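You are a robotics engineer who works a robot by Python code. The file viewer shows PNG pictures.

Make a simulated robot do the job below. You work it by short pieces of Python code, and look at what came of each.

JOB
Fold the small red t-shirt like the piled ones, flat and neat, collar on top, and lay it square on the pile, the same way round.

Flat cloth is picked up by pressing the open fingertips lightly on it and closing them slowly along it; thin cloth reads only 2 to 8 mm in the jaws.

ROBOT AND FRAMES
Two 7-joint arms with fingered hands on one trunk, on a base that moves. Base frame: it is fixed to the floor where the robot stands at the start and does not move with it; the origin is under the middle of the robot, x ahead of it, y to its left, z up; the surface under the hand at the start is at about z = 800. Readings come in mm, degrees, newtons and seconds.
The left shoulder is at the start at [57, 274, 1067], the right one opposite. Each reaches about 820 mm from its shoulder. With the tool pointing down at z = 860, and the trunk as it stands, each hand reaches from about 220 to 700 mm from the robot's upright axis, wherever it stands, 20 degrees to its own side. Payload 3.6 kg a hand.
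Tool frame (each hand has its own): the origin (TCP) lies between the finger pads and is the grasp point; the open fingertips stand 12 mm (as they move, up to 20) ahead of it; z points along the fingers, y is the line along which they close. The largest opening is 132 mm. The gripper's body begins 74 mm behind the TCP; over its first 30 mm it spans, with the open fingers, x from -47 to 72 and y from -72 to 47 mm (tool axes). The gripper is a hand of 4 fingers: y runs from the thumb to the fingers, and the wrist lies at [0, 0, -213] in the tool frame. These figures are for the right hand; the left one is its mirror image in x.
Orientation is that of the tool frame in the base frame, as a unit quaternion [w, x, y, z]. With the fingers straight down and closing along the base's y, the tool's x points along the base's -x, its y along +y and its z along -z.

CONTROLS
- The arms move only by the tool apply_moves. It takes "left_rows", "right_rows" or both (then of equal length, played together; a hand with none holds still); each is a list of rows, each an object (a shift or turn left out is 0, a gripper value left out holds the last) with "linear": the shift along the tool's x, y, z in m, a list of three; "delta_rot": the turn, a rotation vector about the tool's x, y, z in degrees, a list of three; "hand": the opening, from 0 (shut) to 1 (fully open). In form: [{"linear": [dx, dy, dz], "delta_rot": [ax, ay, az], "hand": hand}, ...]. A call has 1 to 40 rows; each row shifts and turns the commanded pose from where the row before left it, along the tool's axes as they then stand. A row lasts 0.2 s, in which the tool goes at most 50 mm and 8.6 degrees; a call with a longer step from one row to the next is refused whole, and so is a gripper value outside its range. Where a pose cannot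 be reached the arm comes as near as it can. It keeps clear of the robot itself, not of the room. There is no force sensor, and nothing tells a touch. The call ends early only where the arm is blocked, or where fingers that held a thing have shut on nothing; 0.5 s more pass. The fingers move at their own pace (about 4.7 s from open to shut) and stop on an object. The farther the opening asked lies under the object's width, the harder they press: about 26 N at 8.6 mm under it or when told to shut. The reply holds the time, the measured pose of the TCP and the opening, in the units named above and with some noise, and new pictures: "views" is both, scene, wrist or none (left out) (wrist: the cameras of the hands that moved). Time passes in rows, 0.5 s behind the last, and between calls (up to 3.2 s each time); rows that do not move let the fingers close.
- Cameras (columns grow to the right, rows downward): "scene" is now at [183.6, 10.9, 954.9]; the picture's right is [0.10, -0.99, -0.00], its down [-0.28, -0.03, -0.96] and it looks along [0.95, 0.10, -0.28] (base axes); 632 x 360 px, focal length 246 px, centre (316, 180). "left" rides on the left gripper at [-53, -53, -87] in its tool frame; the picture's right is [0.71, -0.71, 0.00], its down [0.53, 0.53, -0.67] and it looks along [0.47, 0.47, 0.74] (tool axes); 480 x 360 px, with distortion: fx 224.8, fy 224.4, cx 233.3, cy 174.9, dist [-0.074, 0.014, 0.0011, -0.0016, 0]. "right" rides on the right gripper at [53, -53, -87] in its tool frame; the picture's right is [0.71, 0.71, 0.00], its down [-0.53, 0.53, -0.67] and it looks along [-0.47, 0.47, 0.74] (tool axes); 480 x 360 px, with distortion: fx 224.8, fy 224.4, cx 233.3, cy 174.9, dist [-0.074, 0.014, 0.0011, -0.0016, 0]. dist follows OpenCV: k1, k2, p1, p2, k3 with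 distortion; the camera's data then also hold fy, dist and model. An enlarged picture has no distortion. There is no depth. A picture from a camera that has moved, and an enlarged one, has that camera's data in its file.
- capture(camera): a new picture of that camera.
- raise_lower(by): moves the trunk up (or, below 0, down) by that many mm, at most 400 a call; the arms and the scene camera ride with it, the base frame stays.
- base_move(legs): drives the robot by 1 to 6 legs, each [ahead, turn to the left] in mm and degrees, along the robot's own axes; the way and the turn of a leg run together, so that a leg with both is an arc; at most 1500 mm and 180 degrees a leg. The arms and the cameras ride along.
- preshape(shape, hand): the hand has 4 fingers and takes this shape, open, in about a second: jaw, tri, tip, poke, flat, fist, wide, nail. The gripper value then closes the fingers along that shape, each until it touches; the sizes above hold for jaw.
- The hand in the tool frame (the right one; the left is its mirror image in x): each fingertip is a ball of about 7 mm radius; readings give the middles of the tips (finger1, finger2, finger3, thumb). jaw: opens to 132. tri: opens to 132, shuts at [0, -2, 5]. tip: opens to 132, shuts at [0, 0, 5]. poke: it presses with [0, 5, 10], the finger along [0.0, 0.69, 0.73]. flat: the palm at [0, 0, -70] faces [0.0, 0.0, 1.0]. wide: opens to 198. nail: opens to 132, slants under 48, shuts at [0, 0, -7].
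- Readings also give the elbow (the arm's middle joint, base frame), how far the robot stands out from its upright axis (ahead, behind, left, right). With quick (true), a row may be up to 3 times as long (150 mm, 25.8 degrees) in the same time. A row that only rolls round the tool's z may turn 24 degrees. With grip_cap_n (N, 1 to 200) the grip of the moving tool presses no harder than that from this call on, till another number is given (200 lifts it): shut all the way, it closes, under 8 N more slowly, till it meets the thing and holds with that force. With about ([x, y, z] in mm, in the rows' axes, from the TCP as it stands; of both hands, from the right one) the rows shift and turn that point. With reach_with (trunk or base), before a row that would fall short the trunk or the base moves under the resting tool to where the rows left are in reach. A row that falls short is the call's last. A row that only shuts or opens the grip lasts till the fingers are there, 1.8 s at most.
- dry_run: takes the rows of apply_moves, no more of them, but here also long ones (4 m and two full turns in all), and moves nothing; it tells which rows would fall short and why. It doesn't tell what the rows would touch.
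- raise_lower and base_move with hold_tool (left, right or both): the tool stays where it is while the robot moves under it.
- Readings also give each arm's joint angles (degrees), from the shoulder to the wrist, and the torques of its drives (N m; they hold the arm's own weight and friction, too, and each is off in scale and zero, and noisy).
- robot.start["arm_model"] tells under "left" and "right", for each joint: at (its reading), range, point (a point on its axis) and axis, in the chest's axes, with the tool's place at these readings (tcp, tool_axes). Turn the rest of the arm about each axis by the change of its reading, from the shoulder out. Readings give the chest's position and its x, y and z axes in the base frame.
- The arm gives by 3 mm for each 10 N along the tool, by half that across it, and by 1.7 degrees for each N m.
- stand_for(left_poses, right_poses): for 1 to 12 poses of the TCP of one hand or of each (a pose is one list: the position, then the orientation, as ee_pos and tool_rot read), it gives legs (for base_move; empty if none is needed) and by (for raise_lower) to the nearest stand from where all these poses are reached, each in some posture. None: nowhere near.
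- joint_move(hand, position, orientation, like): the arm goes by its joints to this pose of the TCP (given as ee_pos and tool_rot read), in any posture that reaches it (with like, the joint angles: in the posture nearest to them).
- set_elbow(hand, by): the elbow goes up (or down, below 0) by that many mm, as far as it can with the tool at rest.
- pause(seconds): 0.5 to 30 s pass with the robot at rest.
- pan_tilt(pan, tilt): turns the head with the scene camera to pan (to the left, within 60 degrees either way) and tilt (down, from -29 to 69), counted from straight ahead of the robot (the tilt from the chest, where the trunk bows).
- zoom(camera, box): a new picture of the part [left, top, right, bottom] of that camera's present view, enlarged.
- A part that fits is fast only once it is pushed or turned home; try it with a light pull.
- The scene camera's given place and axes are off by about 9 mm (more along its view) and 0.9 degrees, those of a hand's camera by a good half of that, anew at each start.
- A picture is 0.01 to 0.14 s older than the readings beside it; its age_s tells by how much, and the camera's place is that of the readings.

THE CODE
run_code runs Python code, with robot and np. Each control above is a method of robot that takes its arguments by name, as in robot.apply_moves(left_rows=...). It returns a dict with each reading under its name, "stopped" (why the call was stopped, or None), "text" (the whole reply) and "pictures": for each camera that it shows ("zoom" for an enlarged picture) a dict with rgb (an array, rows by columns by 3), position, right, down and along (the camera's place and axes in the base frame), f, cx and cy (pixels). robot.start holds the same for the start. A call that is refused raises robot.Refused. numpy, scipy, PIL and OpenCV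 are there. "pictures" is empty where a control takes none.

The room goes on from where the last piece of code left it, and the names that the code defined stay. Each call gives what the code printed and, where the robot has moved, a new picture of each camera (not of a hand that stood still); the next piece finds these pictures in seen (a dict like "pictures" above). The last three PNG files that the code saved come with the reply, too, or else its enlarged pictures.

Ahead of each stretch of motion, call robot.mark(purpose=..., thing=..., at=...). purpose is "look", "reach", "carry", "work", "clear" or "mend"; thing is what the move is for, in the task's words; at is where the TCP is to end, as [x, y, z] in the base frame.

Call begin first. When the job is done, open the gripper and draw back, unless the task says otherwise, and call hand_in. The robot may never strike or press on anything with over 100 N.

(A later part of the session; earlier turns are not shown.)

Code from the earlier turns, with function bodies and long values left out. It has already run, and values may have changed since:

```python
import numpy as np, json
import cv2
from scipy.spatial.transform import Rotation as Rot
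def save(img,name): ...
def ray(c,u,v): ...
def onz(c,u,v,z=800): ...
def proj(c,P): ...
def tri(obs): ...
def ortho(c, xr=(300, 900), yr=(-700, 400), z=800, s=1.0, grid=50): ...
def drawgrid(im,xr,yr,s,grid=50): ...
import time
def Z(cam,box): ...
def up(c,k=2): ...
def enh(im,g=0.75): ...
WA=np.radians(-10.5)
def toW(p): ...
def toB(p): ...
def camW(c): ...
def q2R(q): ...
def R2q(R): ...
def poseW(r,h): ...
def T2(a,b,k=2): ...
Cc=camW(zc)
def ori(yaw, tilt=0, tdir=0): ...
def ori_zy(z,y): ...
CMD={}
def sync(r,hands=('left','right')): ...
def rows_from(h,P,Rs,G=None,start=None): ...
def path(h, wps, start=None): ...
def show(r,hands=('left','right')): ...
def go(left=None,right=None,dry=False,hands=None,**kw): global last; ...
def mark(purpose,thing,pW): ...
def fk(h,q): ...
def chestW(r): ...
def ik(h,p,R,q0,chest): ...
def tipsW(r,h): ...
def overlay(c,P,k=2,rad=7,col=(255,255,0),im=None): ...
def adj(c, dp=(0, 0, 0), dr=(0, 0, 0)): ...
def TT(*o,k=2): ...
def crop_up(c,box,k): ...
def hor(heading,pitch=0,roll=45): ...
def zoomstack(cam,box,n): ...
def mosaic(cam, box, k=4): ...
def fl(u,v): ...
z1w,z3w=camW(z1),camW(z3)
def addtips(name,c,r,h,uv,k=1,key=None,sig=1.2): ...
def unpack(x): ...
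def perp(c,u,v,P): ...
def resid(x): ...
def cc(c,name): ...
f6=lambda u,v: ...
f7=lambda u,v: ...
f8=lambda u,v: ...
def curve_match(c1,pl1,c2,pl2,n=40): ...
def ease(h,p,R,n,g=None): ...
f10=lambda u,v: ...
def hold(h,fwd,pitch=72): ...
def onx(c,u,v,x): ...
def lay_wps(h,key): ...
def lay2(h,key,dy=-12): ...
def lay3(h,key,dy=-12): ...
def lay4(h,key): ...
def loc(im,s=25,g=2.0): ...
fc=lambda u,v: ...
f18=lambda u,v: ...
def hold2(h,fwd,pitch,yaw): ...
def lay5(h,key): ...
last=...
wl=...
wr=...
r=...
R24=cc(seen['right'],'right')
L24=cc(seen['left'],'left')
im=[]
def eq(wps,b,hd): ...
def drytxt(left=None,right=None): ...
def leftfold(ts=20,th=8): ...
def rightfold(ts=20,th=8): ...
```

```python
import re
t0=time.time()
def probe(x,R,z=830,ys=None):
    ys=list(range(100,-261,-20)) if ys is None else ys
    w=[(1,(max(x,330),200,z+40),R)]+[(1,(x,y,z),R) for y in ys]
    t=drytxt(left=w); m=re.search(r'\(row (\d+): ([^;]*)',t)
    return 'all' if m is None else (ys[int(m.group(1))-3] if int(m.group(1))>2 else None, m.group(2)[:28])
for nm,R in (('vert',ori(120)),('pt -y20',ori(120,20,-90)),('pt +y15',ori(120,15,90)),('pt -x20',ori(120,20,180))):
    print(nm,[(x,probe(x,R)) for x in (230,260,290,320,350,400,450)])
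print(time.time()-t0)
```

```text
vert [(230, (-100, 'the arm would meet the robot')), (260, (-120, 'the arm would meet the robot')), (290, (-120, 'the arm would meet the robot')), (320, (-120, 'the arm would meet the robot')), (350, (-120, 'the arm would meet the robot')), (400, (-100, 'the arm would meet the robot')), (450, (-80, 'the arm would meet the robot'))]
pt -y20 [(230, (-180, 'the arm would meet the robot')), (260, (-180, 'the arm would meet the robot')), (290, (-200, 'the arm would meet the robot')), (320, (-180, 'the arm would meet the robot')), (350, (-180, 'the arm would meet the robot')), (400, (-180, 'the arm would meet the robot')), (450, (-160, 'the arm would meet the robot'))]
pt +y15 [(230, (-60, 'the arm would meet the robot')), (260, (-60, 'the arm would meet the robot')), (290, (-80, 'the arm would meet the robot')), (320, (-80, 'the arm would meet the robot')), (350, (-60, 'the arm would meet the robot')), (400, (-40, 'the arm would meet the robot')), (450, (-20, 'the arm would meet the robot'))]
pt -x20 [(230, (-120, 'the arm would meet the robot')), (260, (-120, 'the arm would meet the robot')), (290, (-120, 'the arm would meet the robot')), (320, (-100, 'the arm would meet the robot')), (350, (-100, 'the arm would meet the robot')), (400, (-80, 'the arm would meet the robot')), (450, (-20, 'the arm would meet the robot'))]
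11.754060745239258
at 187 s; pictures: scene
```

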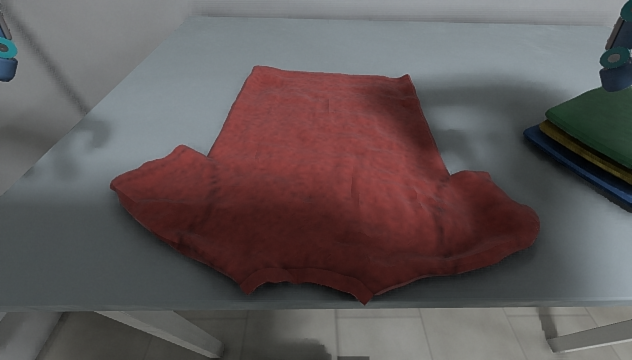

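```python
def baseW(r):
    x,y,hd=r['robot x, y, heading']; p=toW([x,y,0]); return p[:2].round(1), round(hd-np.degrees(WA),1)
mark('reach','red t-shirt left sleeve and hem corner',[358,235,814])
r=robot.base_move(legs=[[40,0],[0,24]]); last=r; sync(r); show(r); print(baseW(r))
for th in (0,5):
    sl,hm=leftfold(0,th); print(th,drytxt(left=sl[:3],right=hm[:3]))
```

```text
t 189.7 stopped None
left p [232.9 343.6 959.2] err [0. 0. 0.] z [ 0.02 -0.03 -1.  ] y [-0.35 -0.94  0.02] w 43.2 q [101.0, 74.0, -107.0, 136.0, -88.0, 61.0, 122.0] elb [  50.  538. 1303.]
right p [432.1 -99.6 965.1] err [0. 0. 0.] z [-0.02  0.03 -1.  ] y [-0.94  0.35  0.03] w 44.0 q [100.0, 72.0, -103.0, 136.0, -87.0, 64.0, 125.0] elb [ 472. -369. 1297.]
chest [  47.  -16. 1181.]
(array([ 44.7, -17.4]), np.float64(24.4))
0 every row is in reach
5 every row is in reach
at 190 s; pictures: scene, right, left
```

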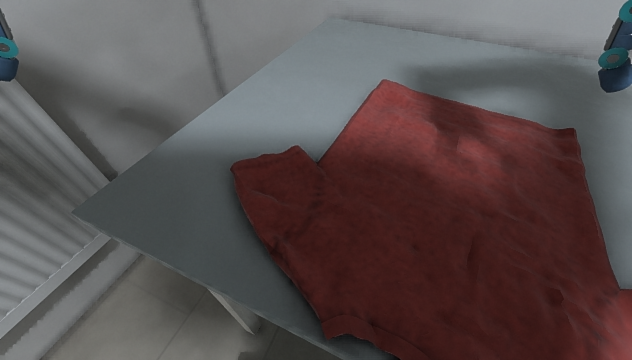

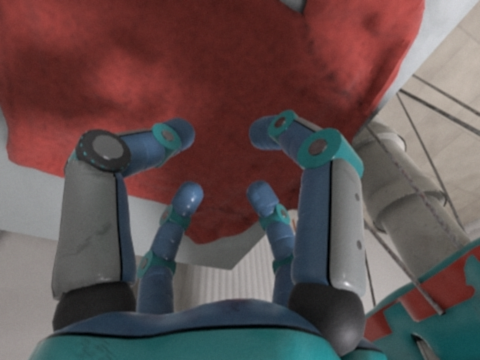

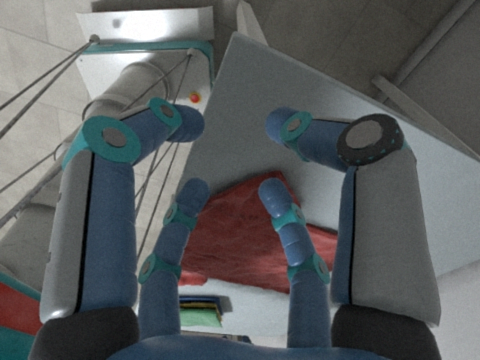

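```python
print(last['time'],baseW(last),{h:CMD[h][0].round() for h in CMD})
S25=cc(seen['scene'],'scene')
wl=[(12,(358,235,868),ori(135),34)]
wr=[(12,(622,126,868),ori(225,3,20),34)]
r=go(left=wl,right=wr,dry=True)
if 'every row is in reach' in r['text']:
    r=go(left=wl,right=wr,views='both'); sync(r)
    ML=cc(mosaic('left',[90,0,390,220],3),'left'); MR=cc(mosaic('right',[80,0,380,220],3),'right')
    def ov_ortho(c,ctr,half=70,z=808,s=4,tips=None):
        xr=(ctr[0]-half,ctr[0]+half);yr=(ctr[1]-half,ctr[1]+half)
        im=enh(ortho(c,xr,yr,z,s,grid=20))
        if tips is not None:
            for t in tips: cv2.circle(im,(int((yr[1]-t[1])*s),int((xr[1]-t[0])*s)),int(7*s),(0,255,0),1)
        return im
    save(np.hstack([ov_ortho(ML,(358,225),tips=tipsW(r,'left')),ov_ortho(MR,(630,115),tips=tipsW(r,'right'))]),'a.png')
    save(enh(ortho(S25,(200,720),(-300,300),810,1.6)),'b.png')
    save(np.hstack([enh(ML['rgb']),enh(MR['rgb'])])[::-1,::-1],'c.png')
```

```text
189.7 (array([ 44.7, -17.4]), np.float64(24.4)) {'left': array([233., 344., 959.]), 'right': array([ 432., -100.,  965.])}
left 12 rows, max step 15.8 mm 9.6 deg
right 12 rows, max step 25.9 mm 5.5 deg
every row is in reach
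left fingertips at the last pose, as now bent (base frame): [[603.0, 317.0, 862.0], [563.0, 325.0, 863.0], [556.0, 285.0, 863.0], [596.0, 278.0, 863.0]]
right fingertips at the last pose, as now bent (base frame): [[837.0, 123.0, 864.0], [798.0, 130.0, 862.0], [804.0, 170.0, 863.0], [845.0, 163.0, 865.0]]
left 12 rows, max step 15.8 mm 9.6 deg
right 12 rows, max step 25.9 mm 5.5 deg
Traceback (most recent call last):
  File "code70", line 8, in <module>
    r=go(left=wl,right=wr,views='both'); sync(r)
  File "code10", line 55, in go
    r=robot.apply_moves(**args,**kw); last=r
Refused: row 1 steps farther than a row can; nothing moved
at 190 s; pictures: scene
```

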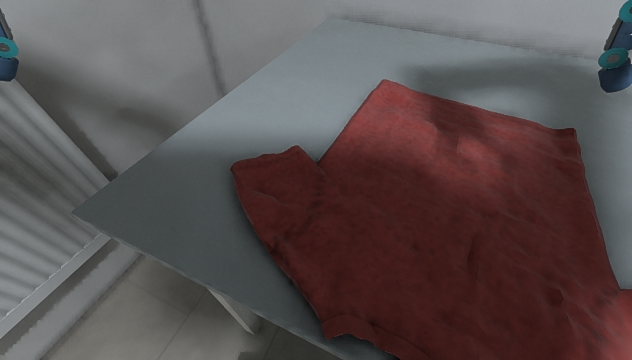

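```python
def ov_ortho(c,ctr,half=70,z=808,s=4,tips=None):
    xr=(ctr[0]-half,ctr[0]+half);yr=(ctr[1]-half,ctr[1]+half)
    im=enh(ortho(c,xr,yr,z,s,grid=20))
    if tips is not None:
        for t in tips: cv2.circle(im,(int((yr[1]-t[1])*s),int((xr[1]-t[0])*s)),int(7*s),(0,255,0),1)
    return im
wl=[(14,(358,235,868),ori(135),34)]
wr=[(14,(622,126,868),ori(225,3,20),34)]
r=go(left=wl,right=wr,views='both'); sync(r)
ML=cc(mosaic('left',[90,0,390,220],3),'left'); MR=cc(mosaic('right',[80,0,380,220],3),'right')
save(np.hstack([ov_ortho(ML,(358,225),tips=tipsW(r,'left')),ov_ortho(MR,(630,115),tips=tipsW(r,'right'))]),'a.png')
save(enh(ortho(S25,(200,720),(-300,300),810,1.6)),'b.png')
save(np.hstack([enh(ML['rgb']),enh(MR['rgb'])])[::-1,::-1],'c.png')
```

```text
left 14 rows, max step 13.5 mm 8.2 deg
right 14 rows, max step 22.2 mm 4.7 deg
t 193.4 stopped None
left p [358.4 235.3 867.8] err [ 0.4  0.3 -0.2] z [ 0. -0. -1.] y [-0.71  0.71 -0.  ] w 33.8 q [93.0, 36.0, -104.0, 106.0, -91.0, 59.0, 17.0] elb [ 218.  441. 1231.]
right p [623.  126.2 868.3] err [1.  0.2 0.3] z [ 0.05  0.02 -1.  ] y [-0.7  -0.71 -0.05] w 34.2 q [86.0, 20.0, -95.0, 48.0, -80.0, 69.0, 23.0] elb [ 480. -119. 1172.]
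chest [  47.  -16. 1186.]
at 193 s; pictures: scene, right, left, a.png, b.png, c.png
```

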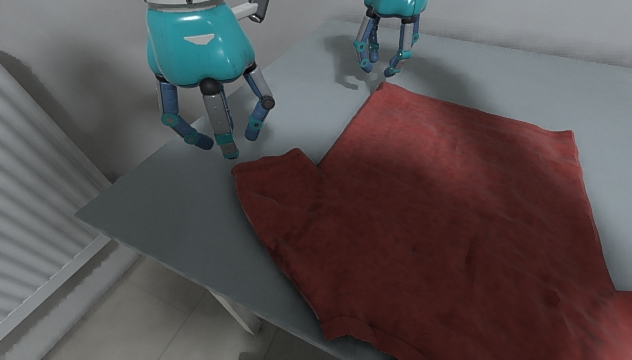

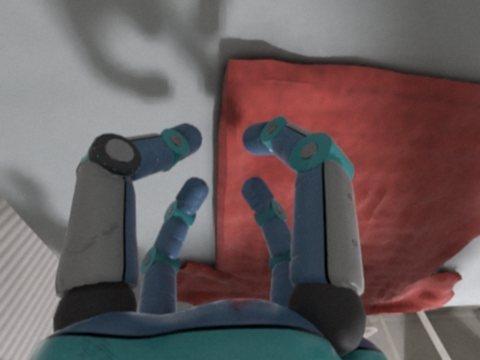

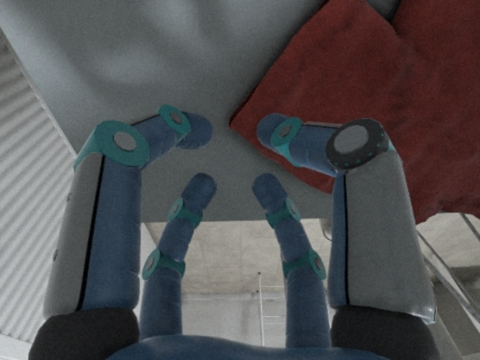

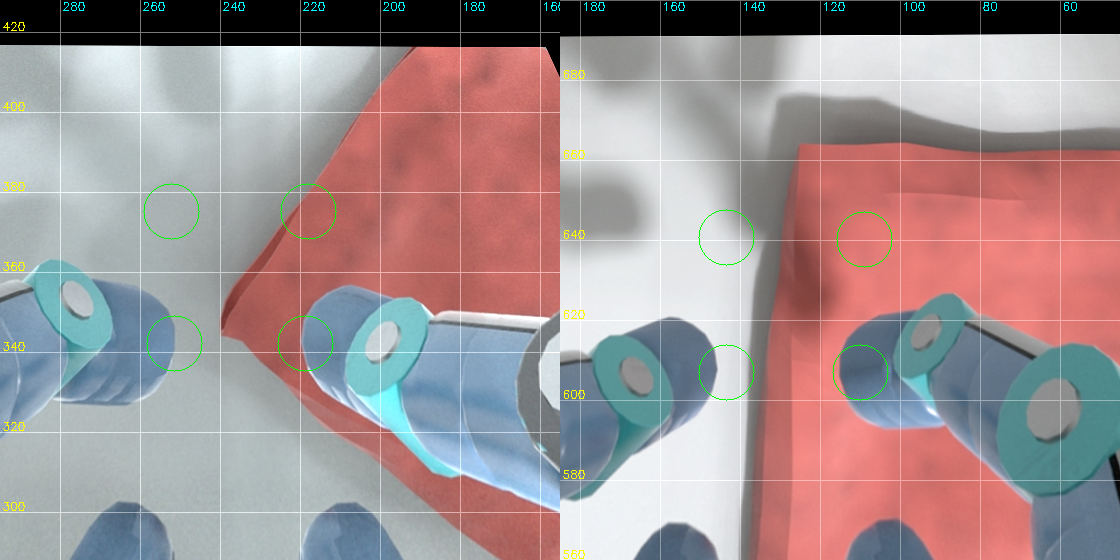

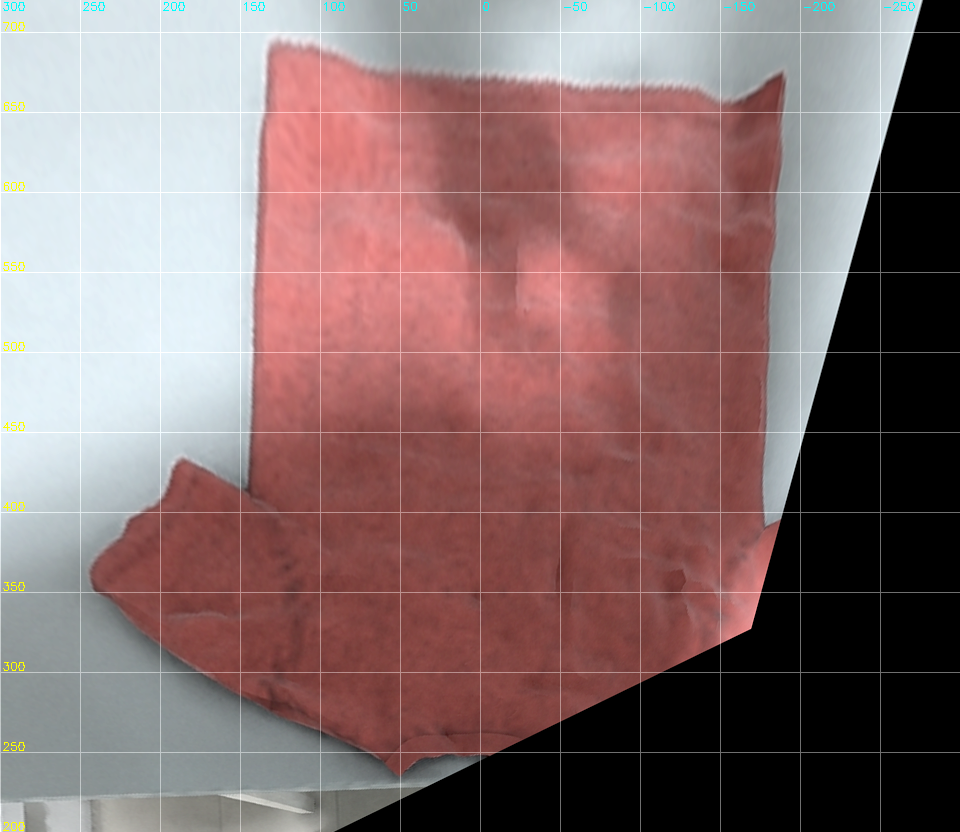

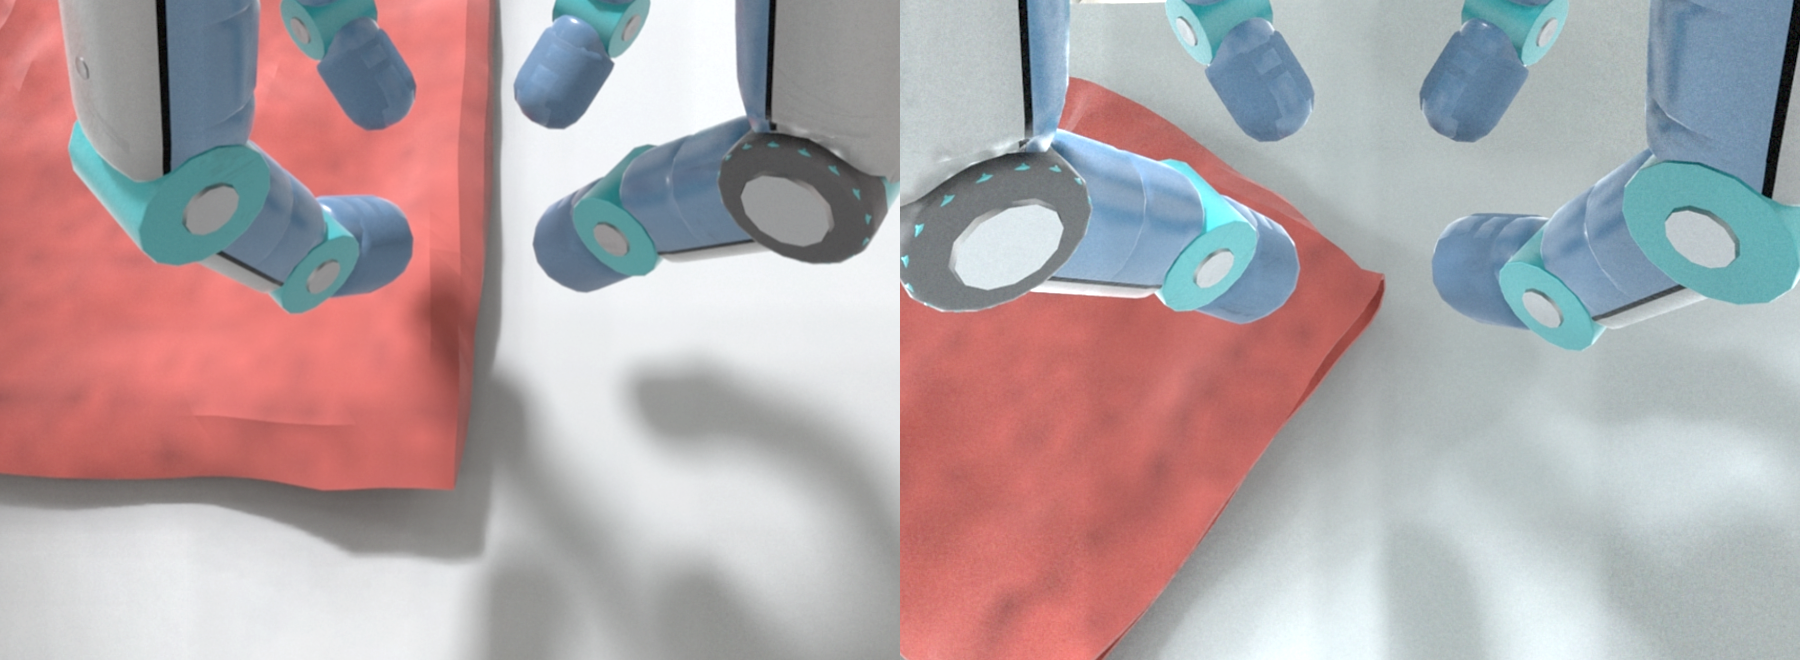

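```python
wl=[(2,(351,229,835),ori(135)),(3,(350,229,813),None)]
wr=[(2,(623,124,835),ori(225,3,20)),(3,(623,124,813.5),None)]
r=go(left=wl,right=wr,dry=True)
if 'every row is in reach' in r['text']:
    r=go(left=wl,right=wr,views='wrist')
    print(r['left_fingertips'],r['right_fingertips'],r['left_joint torques'],r['right_joint torques'])
    def handzooms(name='a.png',box=(110,60,350,240)):
        a=Z('left',box);b=Z('right',box)
        save(np.hstack([enh(up(a,1.6))[::-1,::-1],enh(up(b,1.6))[::-1,::-1]]),name)
        return cc(a,'left'),cc(b,'right')
    handzooms()
```

```text
left 5 rows, max step 19.9 mm 0.1 deg
right 5 rows, max step 19.2 mm 0.1 deg
every row is in reach
left fingertips at the last pose, as now bent (base frame): [[591.0, 310.0, 808.0], [558.0, 316.0, 808.0], [552.0, 284.0, 808.0], [584.0, 277.0, 808.0]]
right fingertips at the last pose, as now bent (base frame): [[834.0, 124.0, 809.0], [801.0, 131.0, 807.0], [807.0, 164.0, 808.0], [840.0, 158.0, 809.0]]
left 5 rows, max step 19.9 mm 0.1 deg
right 5 rows, max step 19.2 mm 0.1 deg
t 195.0 stopped None
left p [350.8 228.3 816.8] err [ 0.8 -0.7  3.8] z [ 0.   -0.01 -1.  ] y [-0.71  0.71 -0.01] w 34.3 q [88.0, 32.0, -107.0, 103.0, -98.0, 56.0, 20.0] elb [ 225.  433. 1195.]
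right p [622.8 124.4 815.5] err [-0.2  0.4  2. ] z [ 0.05  0.02 -1.  ] y [-0.71 -0.71 -0.05] w 34.2 q [81.0, 15.0, -96.0, 40.0, -81.0, 65.0, 19.0] elb [ 466. -107. 1136.]
chest [  47.  -17. 1186.]
[[-23.7, 0.1, 4.9], [0.2, 23.0, 5.6], [23.3, -0.4, 5.2], [0.3, -22.9, 4.9]] [[24.1, 0.4, 5.2], [-1.2, 22.7, 5.7], [-23.7, -0.6, 4.7], [0.2, -24.3, 6.0]] [11.2, 2.83, 1.42, -0.46, -0.28, -0.03, 0.07] [13.78, 6.59, 2.43, -0.19, -0.16, -0.35, 0.03]
at 195 s; pictures: scene, right, left, a.png
```

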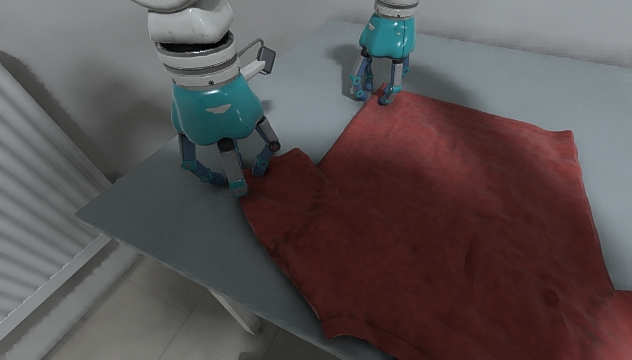

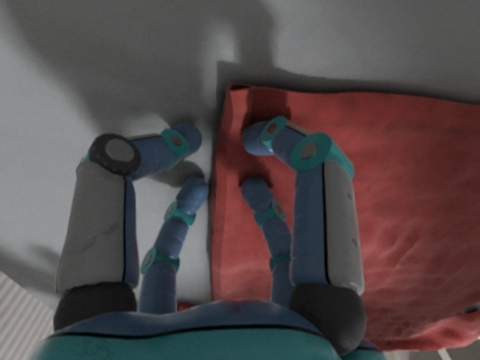

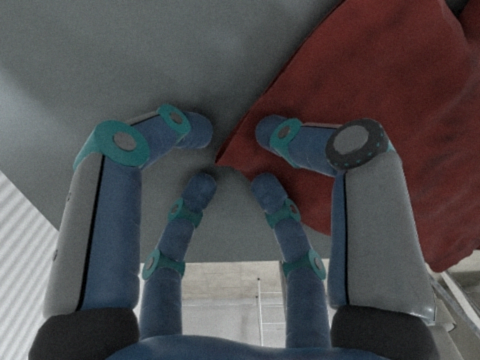

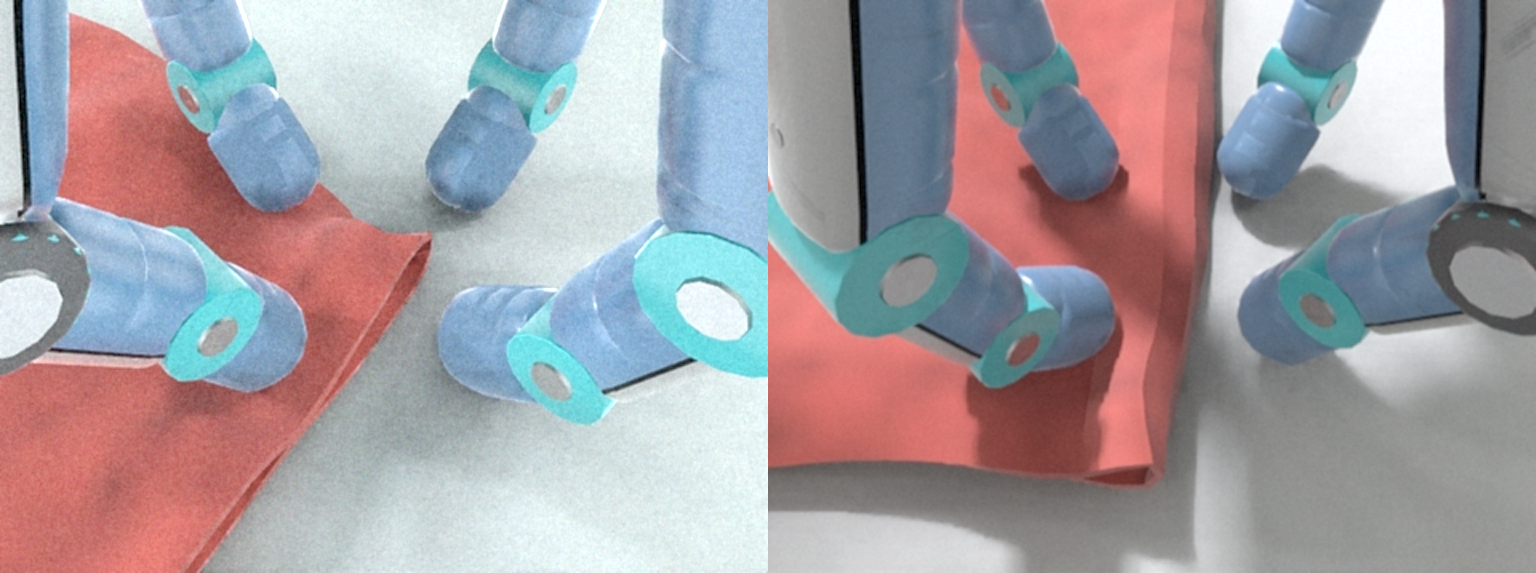

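```python
def closing(h,dy,z,n=6,w0=34,dx=0):
    p,R=CMD[h]; P=np.array([[p[0]+dx*min(1,(i+1)/n),p[1]+dy*min(1,(i+1)/n),z] for i in range(n+2)])
    return P,np.array([R]*(n+2)),[0]+[None]*(n+1)
r=go(left=closing('left',-9,815.5),right=closing('right',-9,814.5),views='wrist')
print(r['left_fingertips'],r['right_fingertips'])
handzooms()
```

```text
left 8 rows, max step 2.9 mm 0.0 deg
right 8 rows, max step 1.8 mm 0.0 deg
t 197.1 stopped None
left p [350.2 219.2 818.3] err [ 0.2 -0.8  2.8] z [ 0. -0. -1.] y [-0.71  0.71 -0.  ] w 0.0 q [88.0, 31.0, -107.0, 103.0, -98.0, 56.0, 22.0] elb [ 229.  427. 1195.]
right p [623.2 114.9 816.8] err [ 0.2 -0.1  2.3] z [ 0.06  0.02 -1.  ] y [-0.7  -0.71 -0.06] w 0.0 q [81.0, 18.0, -97.0, 45.0, -82.0, 64.0, 21.0] elb [ 475. -120. 1141.]
chest [  47.  -17. 1186.]
[[-7.7, 0.0, 6.6], [0.2, 6.0, 6.8], [8.7, -0.1, 5.8], [-0.2, -8.6, 6.1]] [[8.2, -0.4, 5.8], [0.8, 4.0, 4.0], [-4.1, 0.0, 6.6], [-0.4, -5.6, 5.8]]
at 197 s; pictures: scene, right, left, a.png
```

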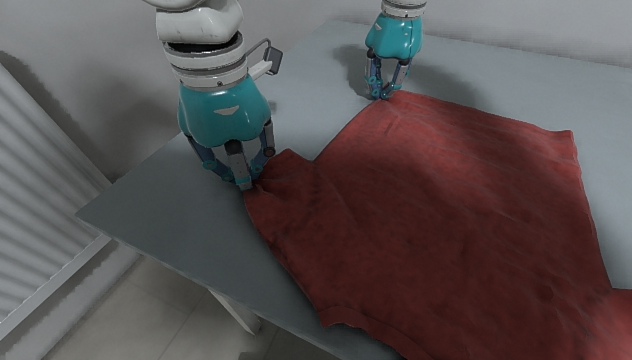

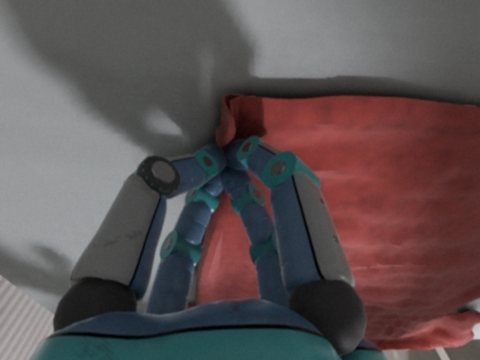

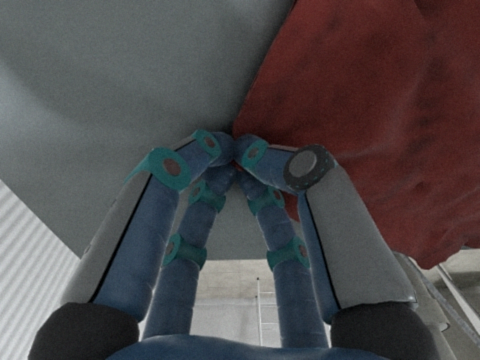

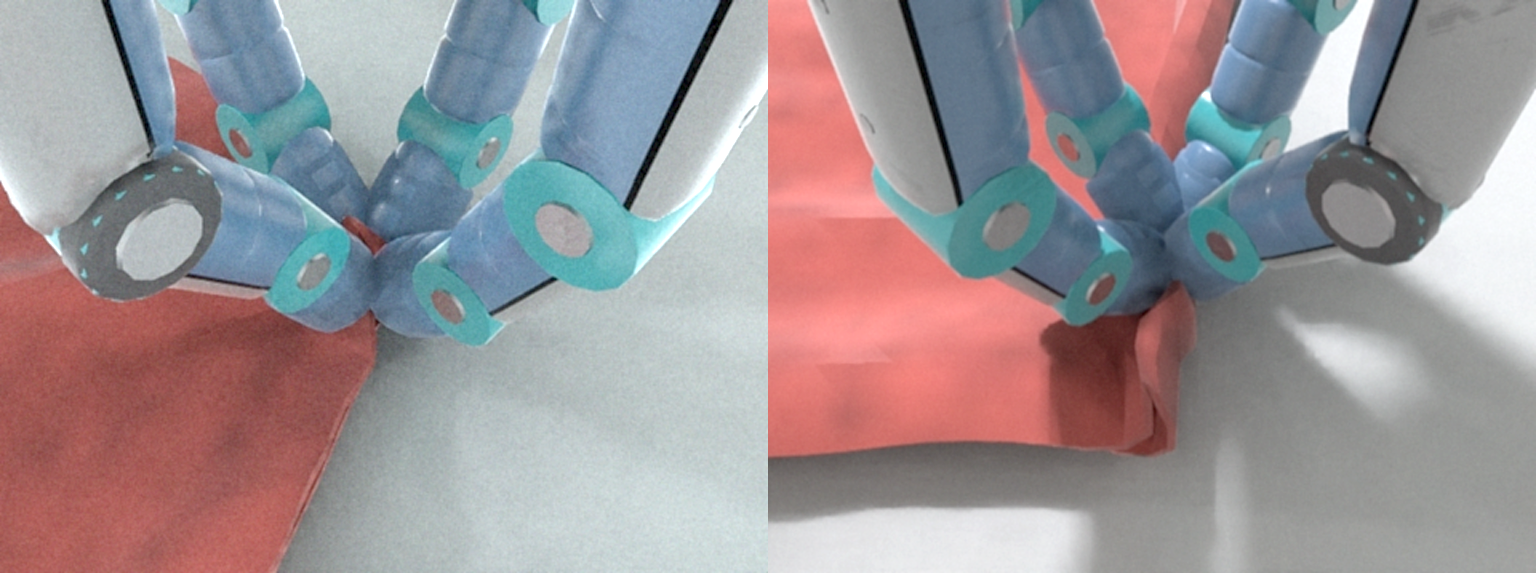

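```python
mark('work','red t-shirt: fold the left side in',[350,-45,832])
wl=[(4,(350,203,862),None)]; wr=[(4,(623,108,838),None)]
r=go(left=wl,right=wr,views='both')
print(r['left_fingertips'],r['right_fingertips'])
handzooms()
M=mosaic('scene',[170,50,450,230],4); save(enh(M['rgb'],0.6),'b.png')
```

```text
left 4 rows, max step 12.4 mm 0.0 deg
right 4 rows, max step 6.1 mm 0.0 deg
t 198.4 stopped None
left p [349.9 202.3 862.4] err [-0.1 -0.7  0.4] z [ 0.  0. -1.] y [-0.71  0.71  0.  ] w 0.0 q [92.0, 32.0, -103.0, 107.0, -93.0, 60.0, 24.0] elb [ 231.  423. 1222.]
right p [623.2 107.9 838.5] err [ 0.2 -0.1  0.5] z [ 0.06  0.02 -1.  ] y [-0.71 -0.7  -0.05] w 0.0 q [83.0, 22.0, -97.0, 52.0, -82.0, 65.0, 25.0] elb [ 485. -135. 1159.]
chest [  47.  -16. 1186.]
[[-7.7, 0.0, 6.6], [0.2, 6.0, 6.8], [8.7, -0.1, 5.8], [-0.2, -8.6, 6.1]] [[8.2, -0.4, 5.8], [0.8, 4.0, 4.0], [-5.0, -0.1, 6.5], [-0.4, -5.6, 5.8]]
at 199 s; pictures: scene, right, left, a.png, b.png
```

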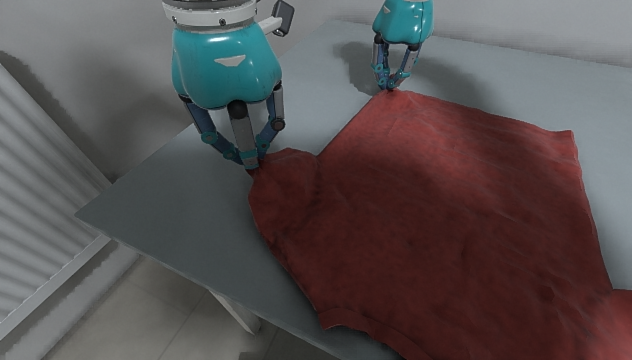

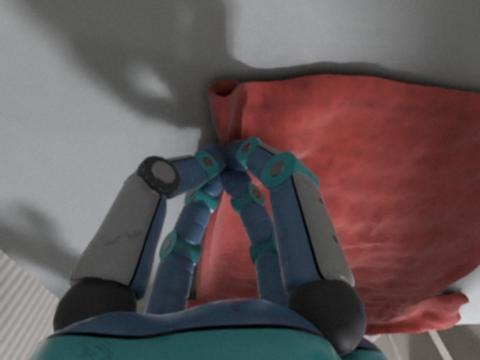

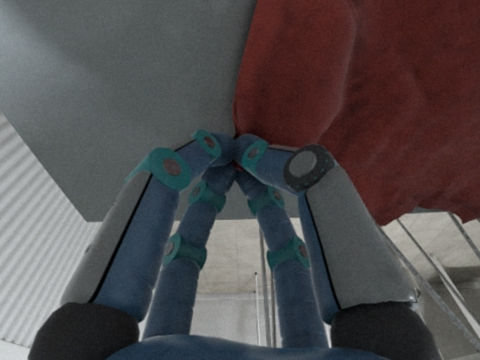

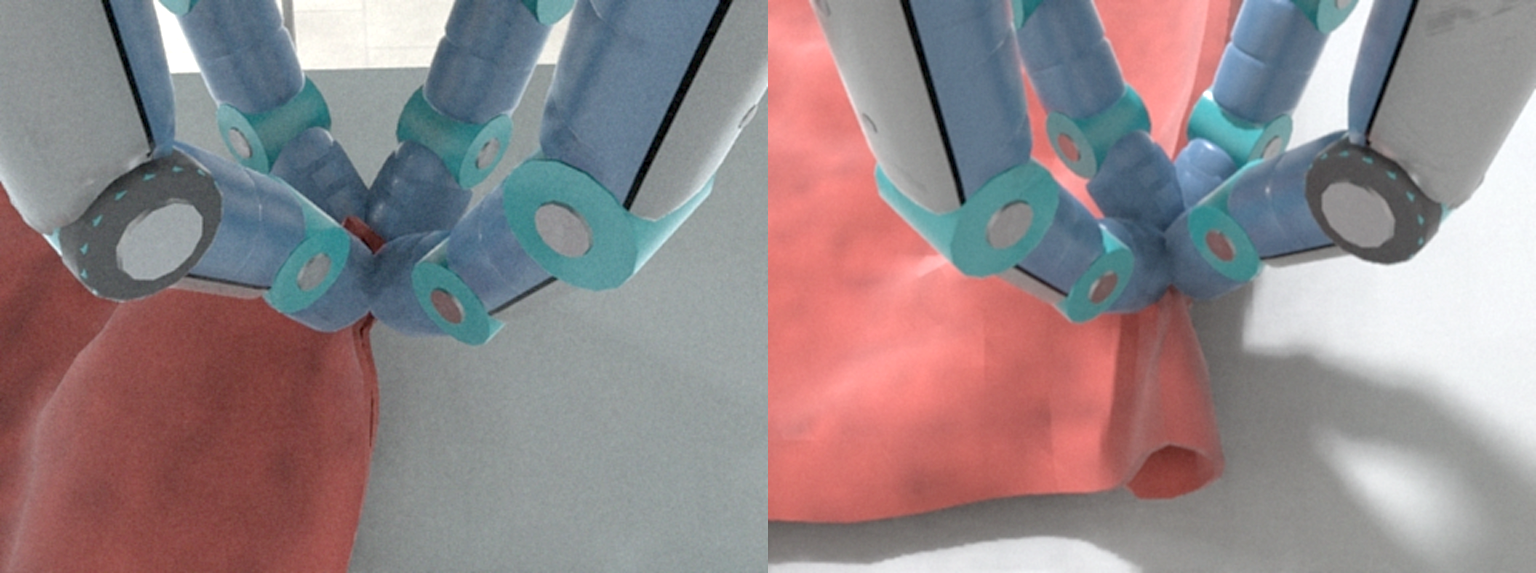

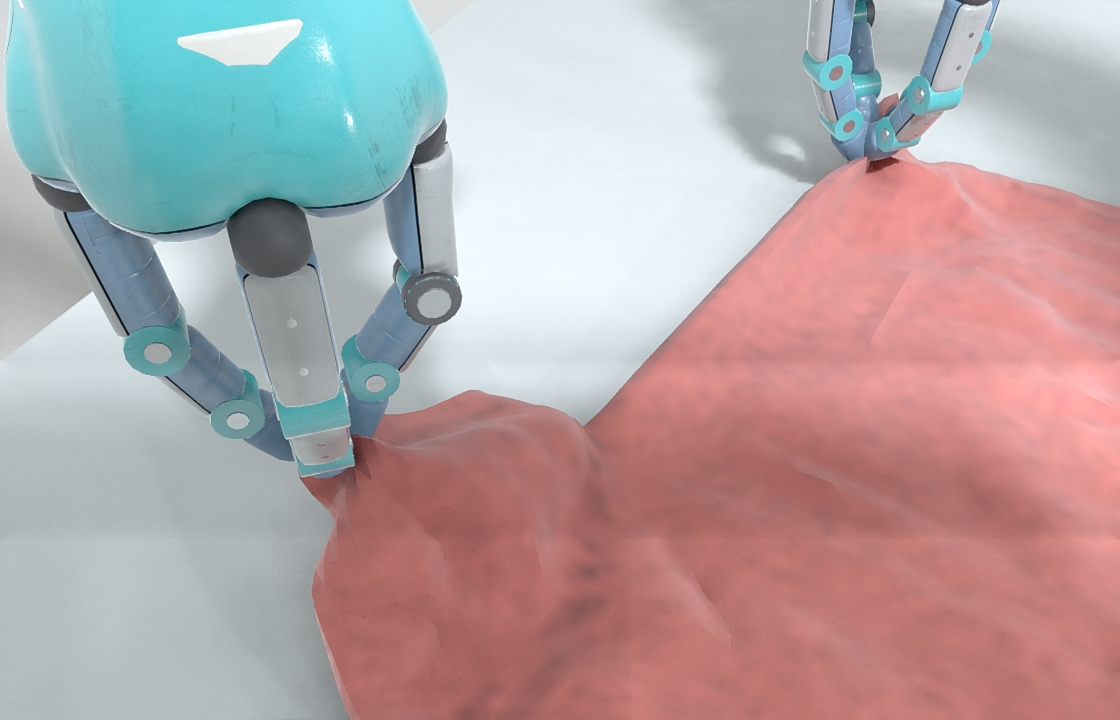

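```python
wl=[(3,(352,158,905),ori(135)),(4,(354,88,930),ori(135,5,90))]
wr=[(3,(623,90,853),ori(225,12,40)),(4,(623,64,859),ori(225,22,55))]
r=go(left=wl,right=wr,dry=True)
if 'every row is in reach' in r['text']:
    r=go(left=wl,right=wr,views='scene')
    M=mosaic('scene',[220,20,560,260],3.2); save(enh(M['rgb'],0.6),'a.png')
    r=robot.base_move(legs=[[0,-18]],hold_tool='both'); last=r; show(r); print(baseW(r),r['stopped'])
    M=mosaic('scene',[100,20,440,300],3.2); save(enh(M['rgb'],0.6),'b.png')
```

```text
left 7 rows, max step 22.3 mm 1.3 deg
right 7 rows, max step 8.6 mm 3.1 deg
every row is in reach
left fingertips at the last pose, as now bent (base frame): [[556.0, 162.0, 924.0], [546.0, 162.0, 924.0], [542.0, 152.0, 924.0], [554.0, 151.0, 924.0]]
right fingertips at the last pose, as now bent (base frame): [[816.0, 79.0, 853.0], [807.0, 84.0, 854.0], [808.0, 90.0, 853.0], [815.0, 89.0, 855.0]]
left 7 rows, max step 22.3 mm 1.3 deg
right 7 rows, max step 8.6 mm 3.1 deg
t 200.8 stopped None
left p [353.4  87.3 930.1] err [-0.6 -0.7  0.1] z [-0.01  0.09 -1.  ] y [-0.71  0.7   0.07] w 0.0 q [104.0, 15.0, -95.0, 100.0, -82.0, 70.0, 33.0] elb [ 270.  319. 1261.]
right p [622.4  64.4 859.1] err [-0.6  0.4  0.1] z [ 0.22  0.31 -0.93] y [-0.66 -0.65 -0.37] w 0.0 q [83.0, 45.0, -100.0, 87.0, -102.0, 42.0, 46.0] elb [ 511. -249. 1195.]
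chest [  48.  -16. 1185.]
t 204.9 stopped None
left p [355.6  88.5 929.7] err [ 1.6  0.5 -0.3] z [-0.    0.09 -1.  ] y [-0.71  0.7   0.06] w 0.0 q [103.0, 29.0, -99.0, 115.0, -86.0, 67.0, 52.0] elb [ 358.  329. 1275.]
right p [624.2  66.5 859.3] err [1.2 2.5 0.3] z [ 0.22  0.31 -0.93] y [-0.66 -0.65 -0.38] w 0.0 q [84.0, 18.0, -92.0, 59.0, -90.0, 48.0, 20.0] elb [ 424. -225. 1156.]
chest [4.700e+01 1.000e+00 1.184e+03]
(array([43.7,  0.4]), np.float64(6.4)) None
at 206 s; pictures: scene, right, left, a.png, b.png
```

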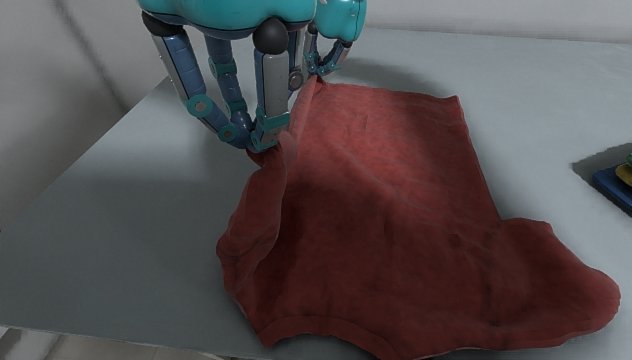

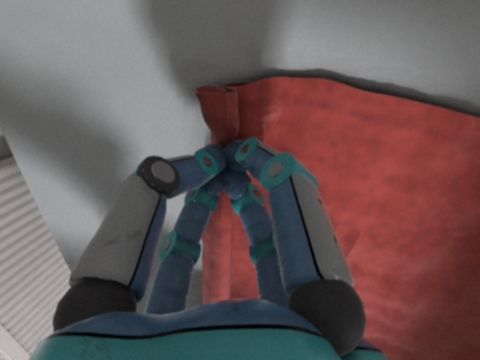

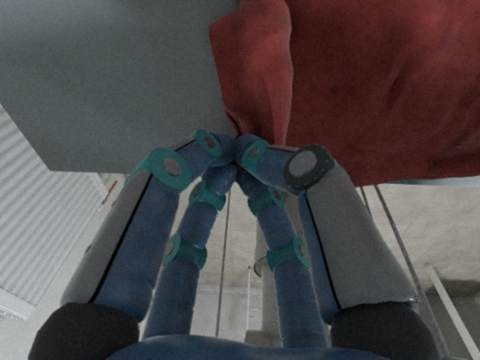

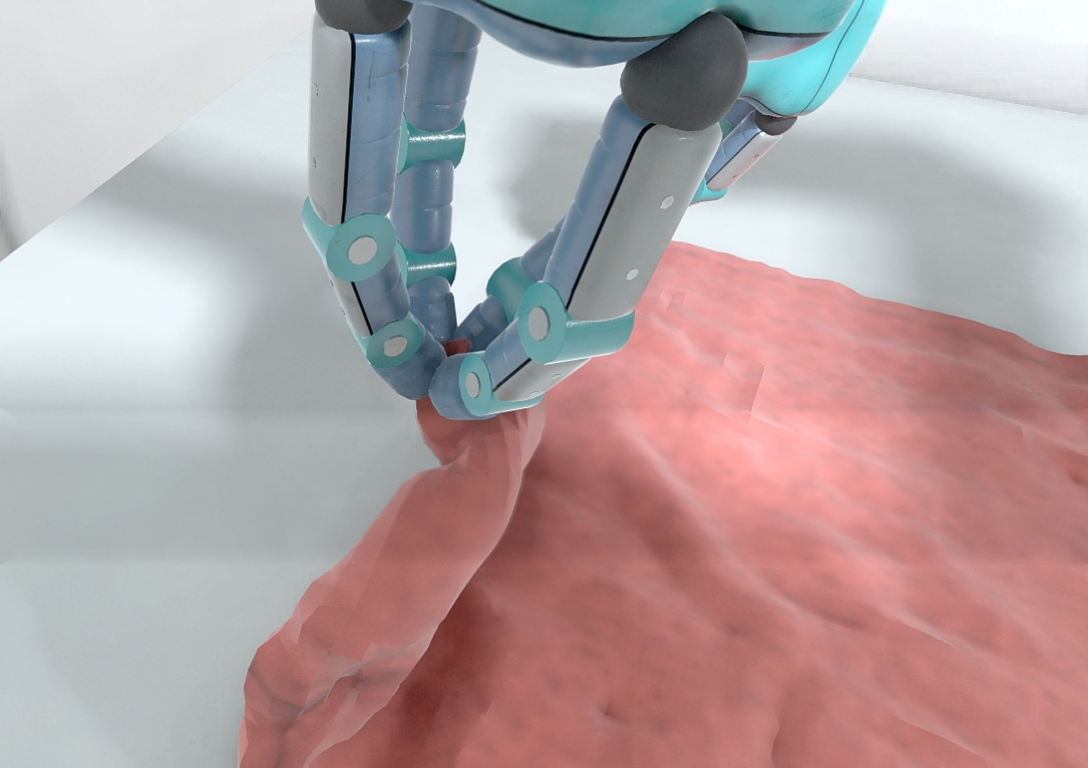

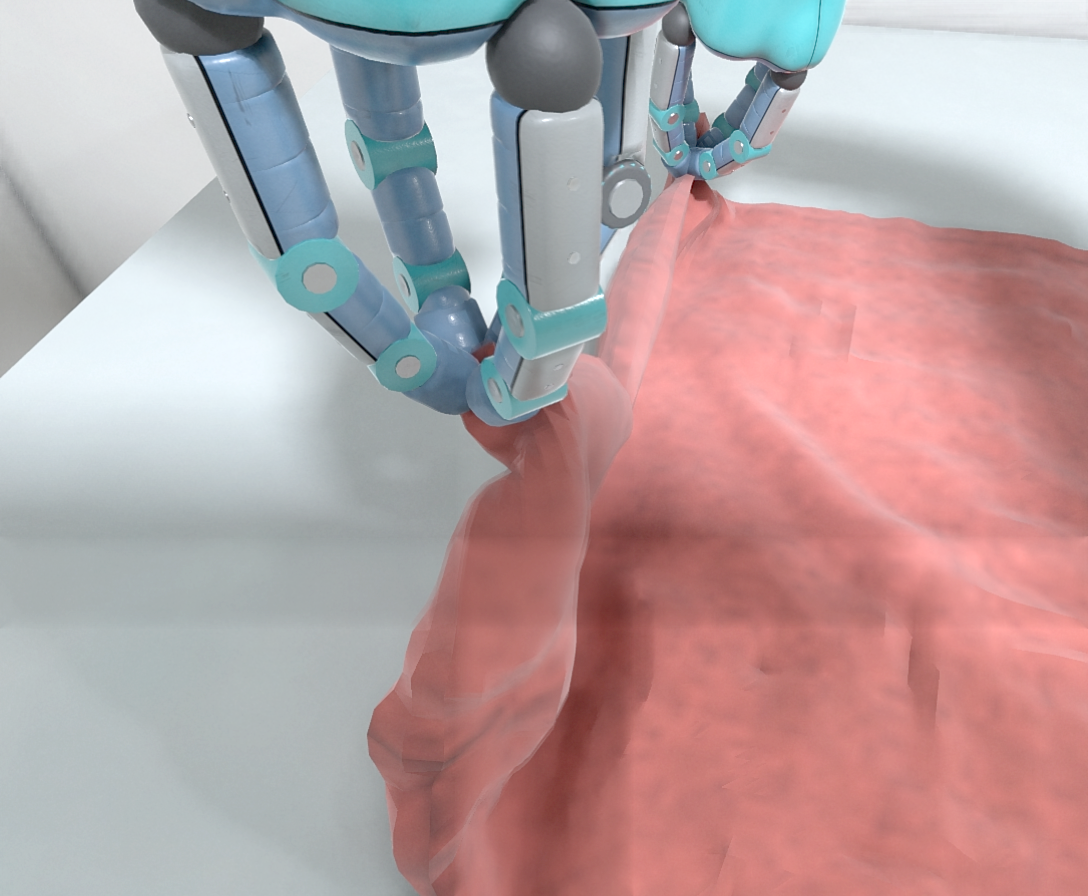

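```python
sync(last)
wl=[(3,(353,22,908),ori(135,8,90)),(3,(351,-32,866),ori(135,10,90)),(2,(350,-48,840),ori(135,10,90))]
wr=[(3,(623,38,851),ori(225,24,70)),(3,(623,18,840),ori(225,27,80)),(2,(623,12,833),ori(225,28,82))]
r=go(left=wl,right=wr,dry=True)
if 'every row is in reach' in r['text']:
    r=go(left=wl,right=wr,views='both')
    M=cc(mosaic('scene',[160,40,630,360],2.6),'scene'); save(enh(M['rgb'],0.6),'a.png')
    save(enh(ortho(M,(200,720),(-300,200),812,1.8),0.6),'b.png')
    MR=cc(mosaic('right',[60,0,400,260],3),'right'); save(np.hstack([enh(MR['rgb'])[::-1,::-1][:720],cv2.resize(ov_ortho(MR,(630,40),z=815),(720,720))]),'c.png')
```

```text
left 8 rows, max step 24.4 mm 1.0 deg
right 8 rows, max step 10.8 mm 2.2 deg
every row is in reach
left fingertips at the last pose, as now bent (base frame): [[528.0, 30.0, 834.0], [518.0, 30.0, 834.0], [514.0, 20.0, 833.0], [525.0, 19.0, 833.0]]
right fingertips at the last pose, as now bent (base frame): [[806.0, 29.0, 825.0], [797.0, 33.0, 828.0], [798.0, 40.0, 828.0], [806.0, 39.0, 830.0]]
left 8 rows, max step 24.4 mm 1.0 deg
right 8 rows, max step 10.8 mm 2.2 deg
t 208.9 stopped None
left p [350.  -48.3 839.9] err [-0.  -0.3 -0.1] z [ 0.    0.17 -0.99] y [-0.71  0.7   0.12] w 0.0 q [88.0, -3.0, -94.0, 81.0, -95.0, 80.0, 51.0] elb [ 349.  186. 1153.]
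right p [622.9  11.6 832.3] err [-0.1 -0.4 -0.7] z [ 0.07  0.47 -0.88] y [-0.7  -0.61 -0.38] w 0.0 q [73.0, 26.0, -83.0, 57.0, -77.0, 48.0, -3.0] elb [ 417. -284. 1118.]
chest [4.700e+01 1.000e+00 1.189e+03]
at 209 s; pictures: scene, right, left, a.png, b.png, c.png
```

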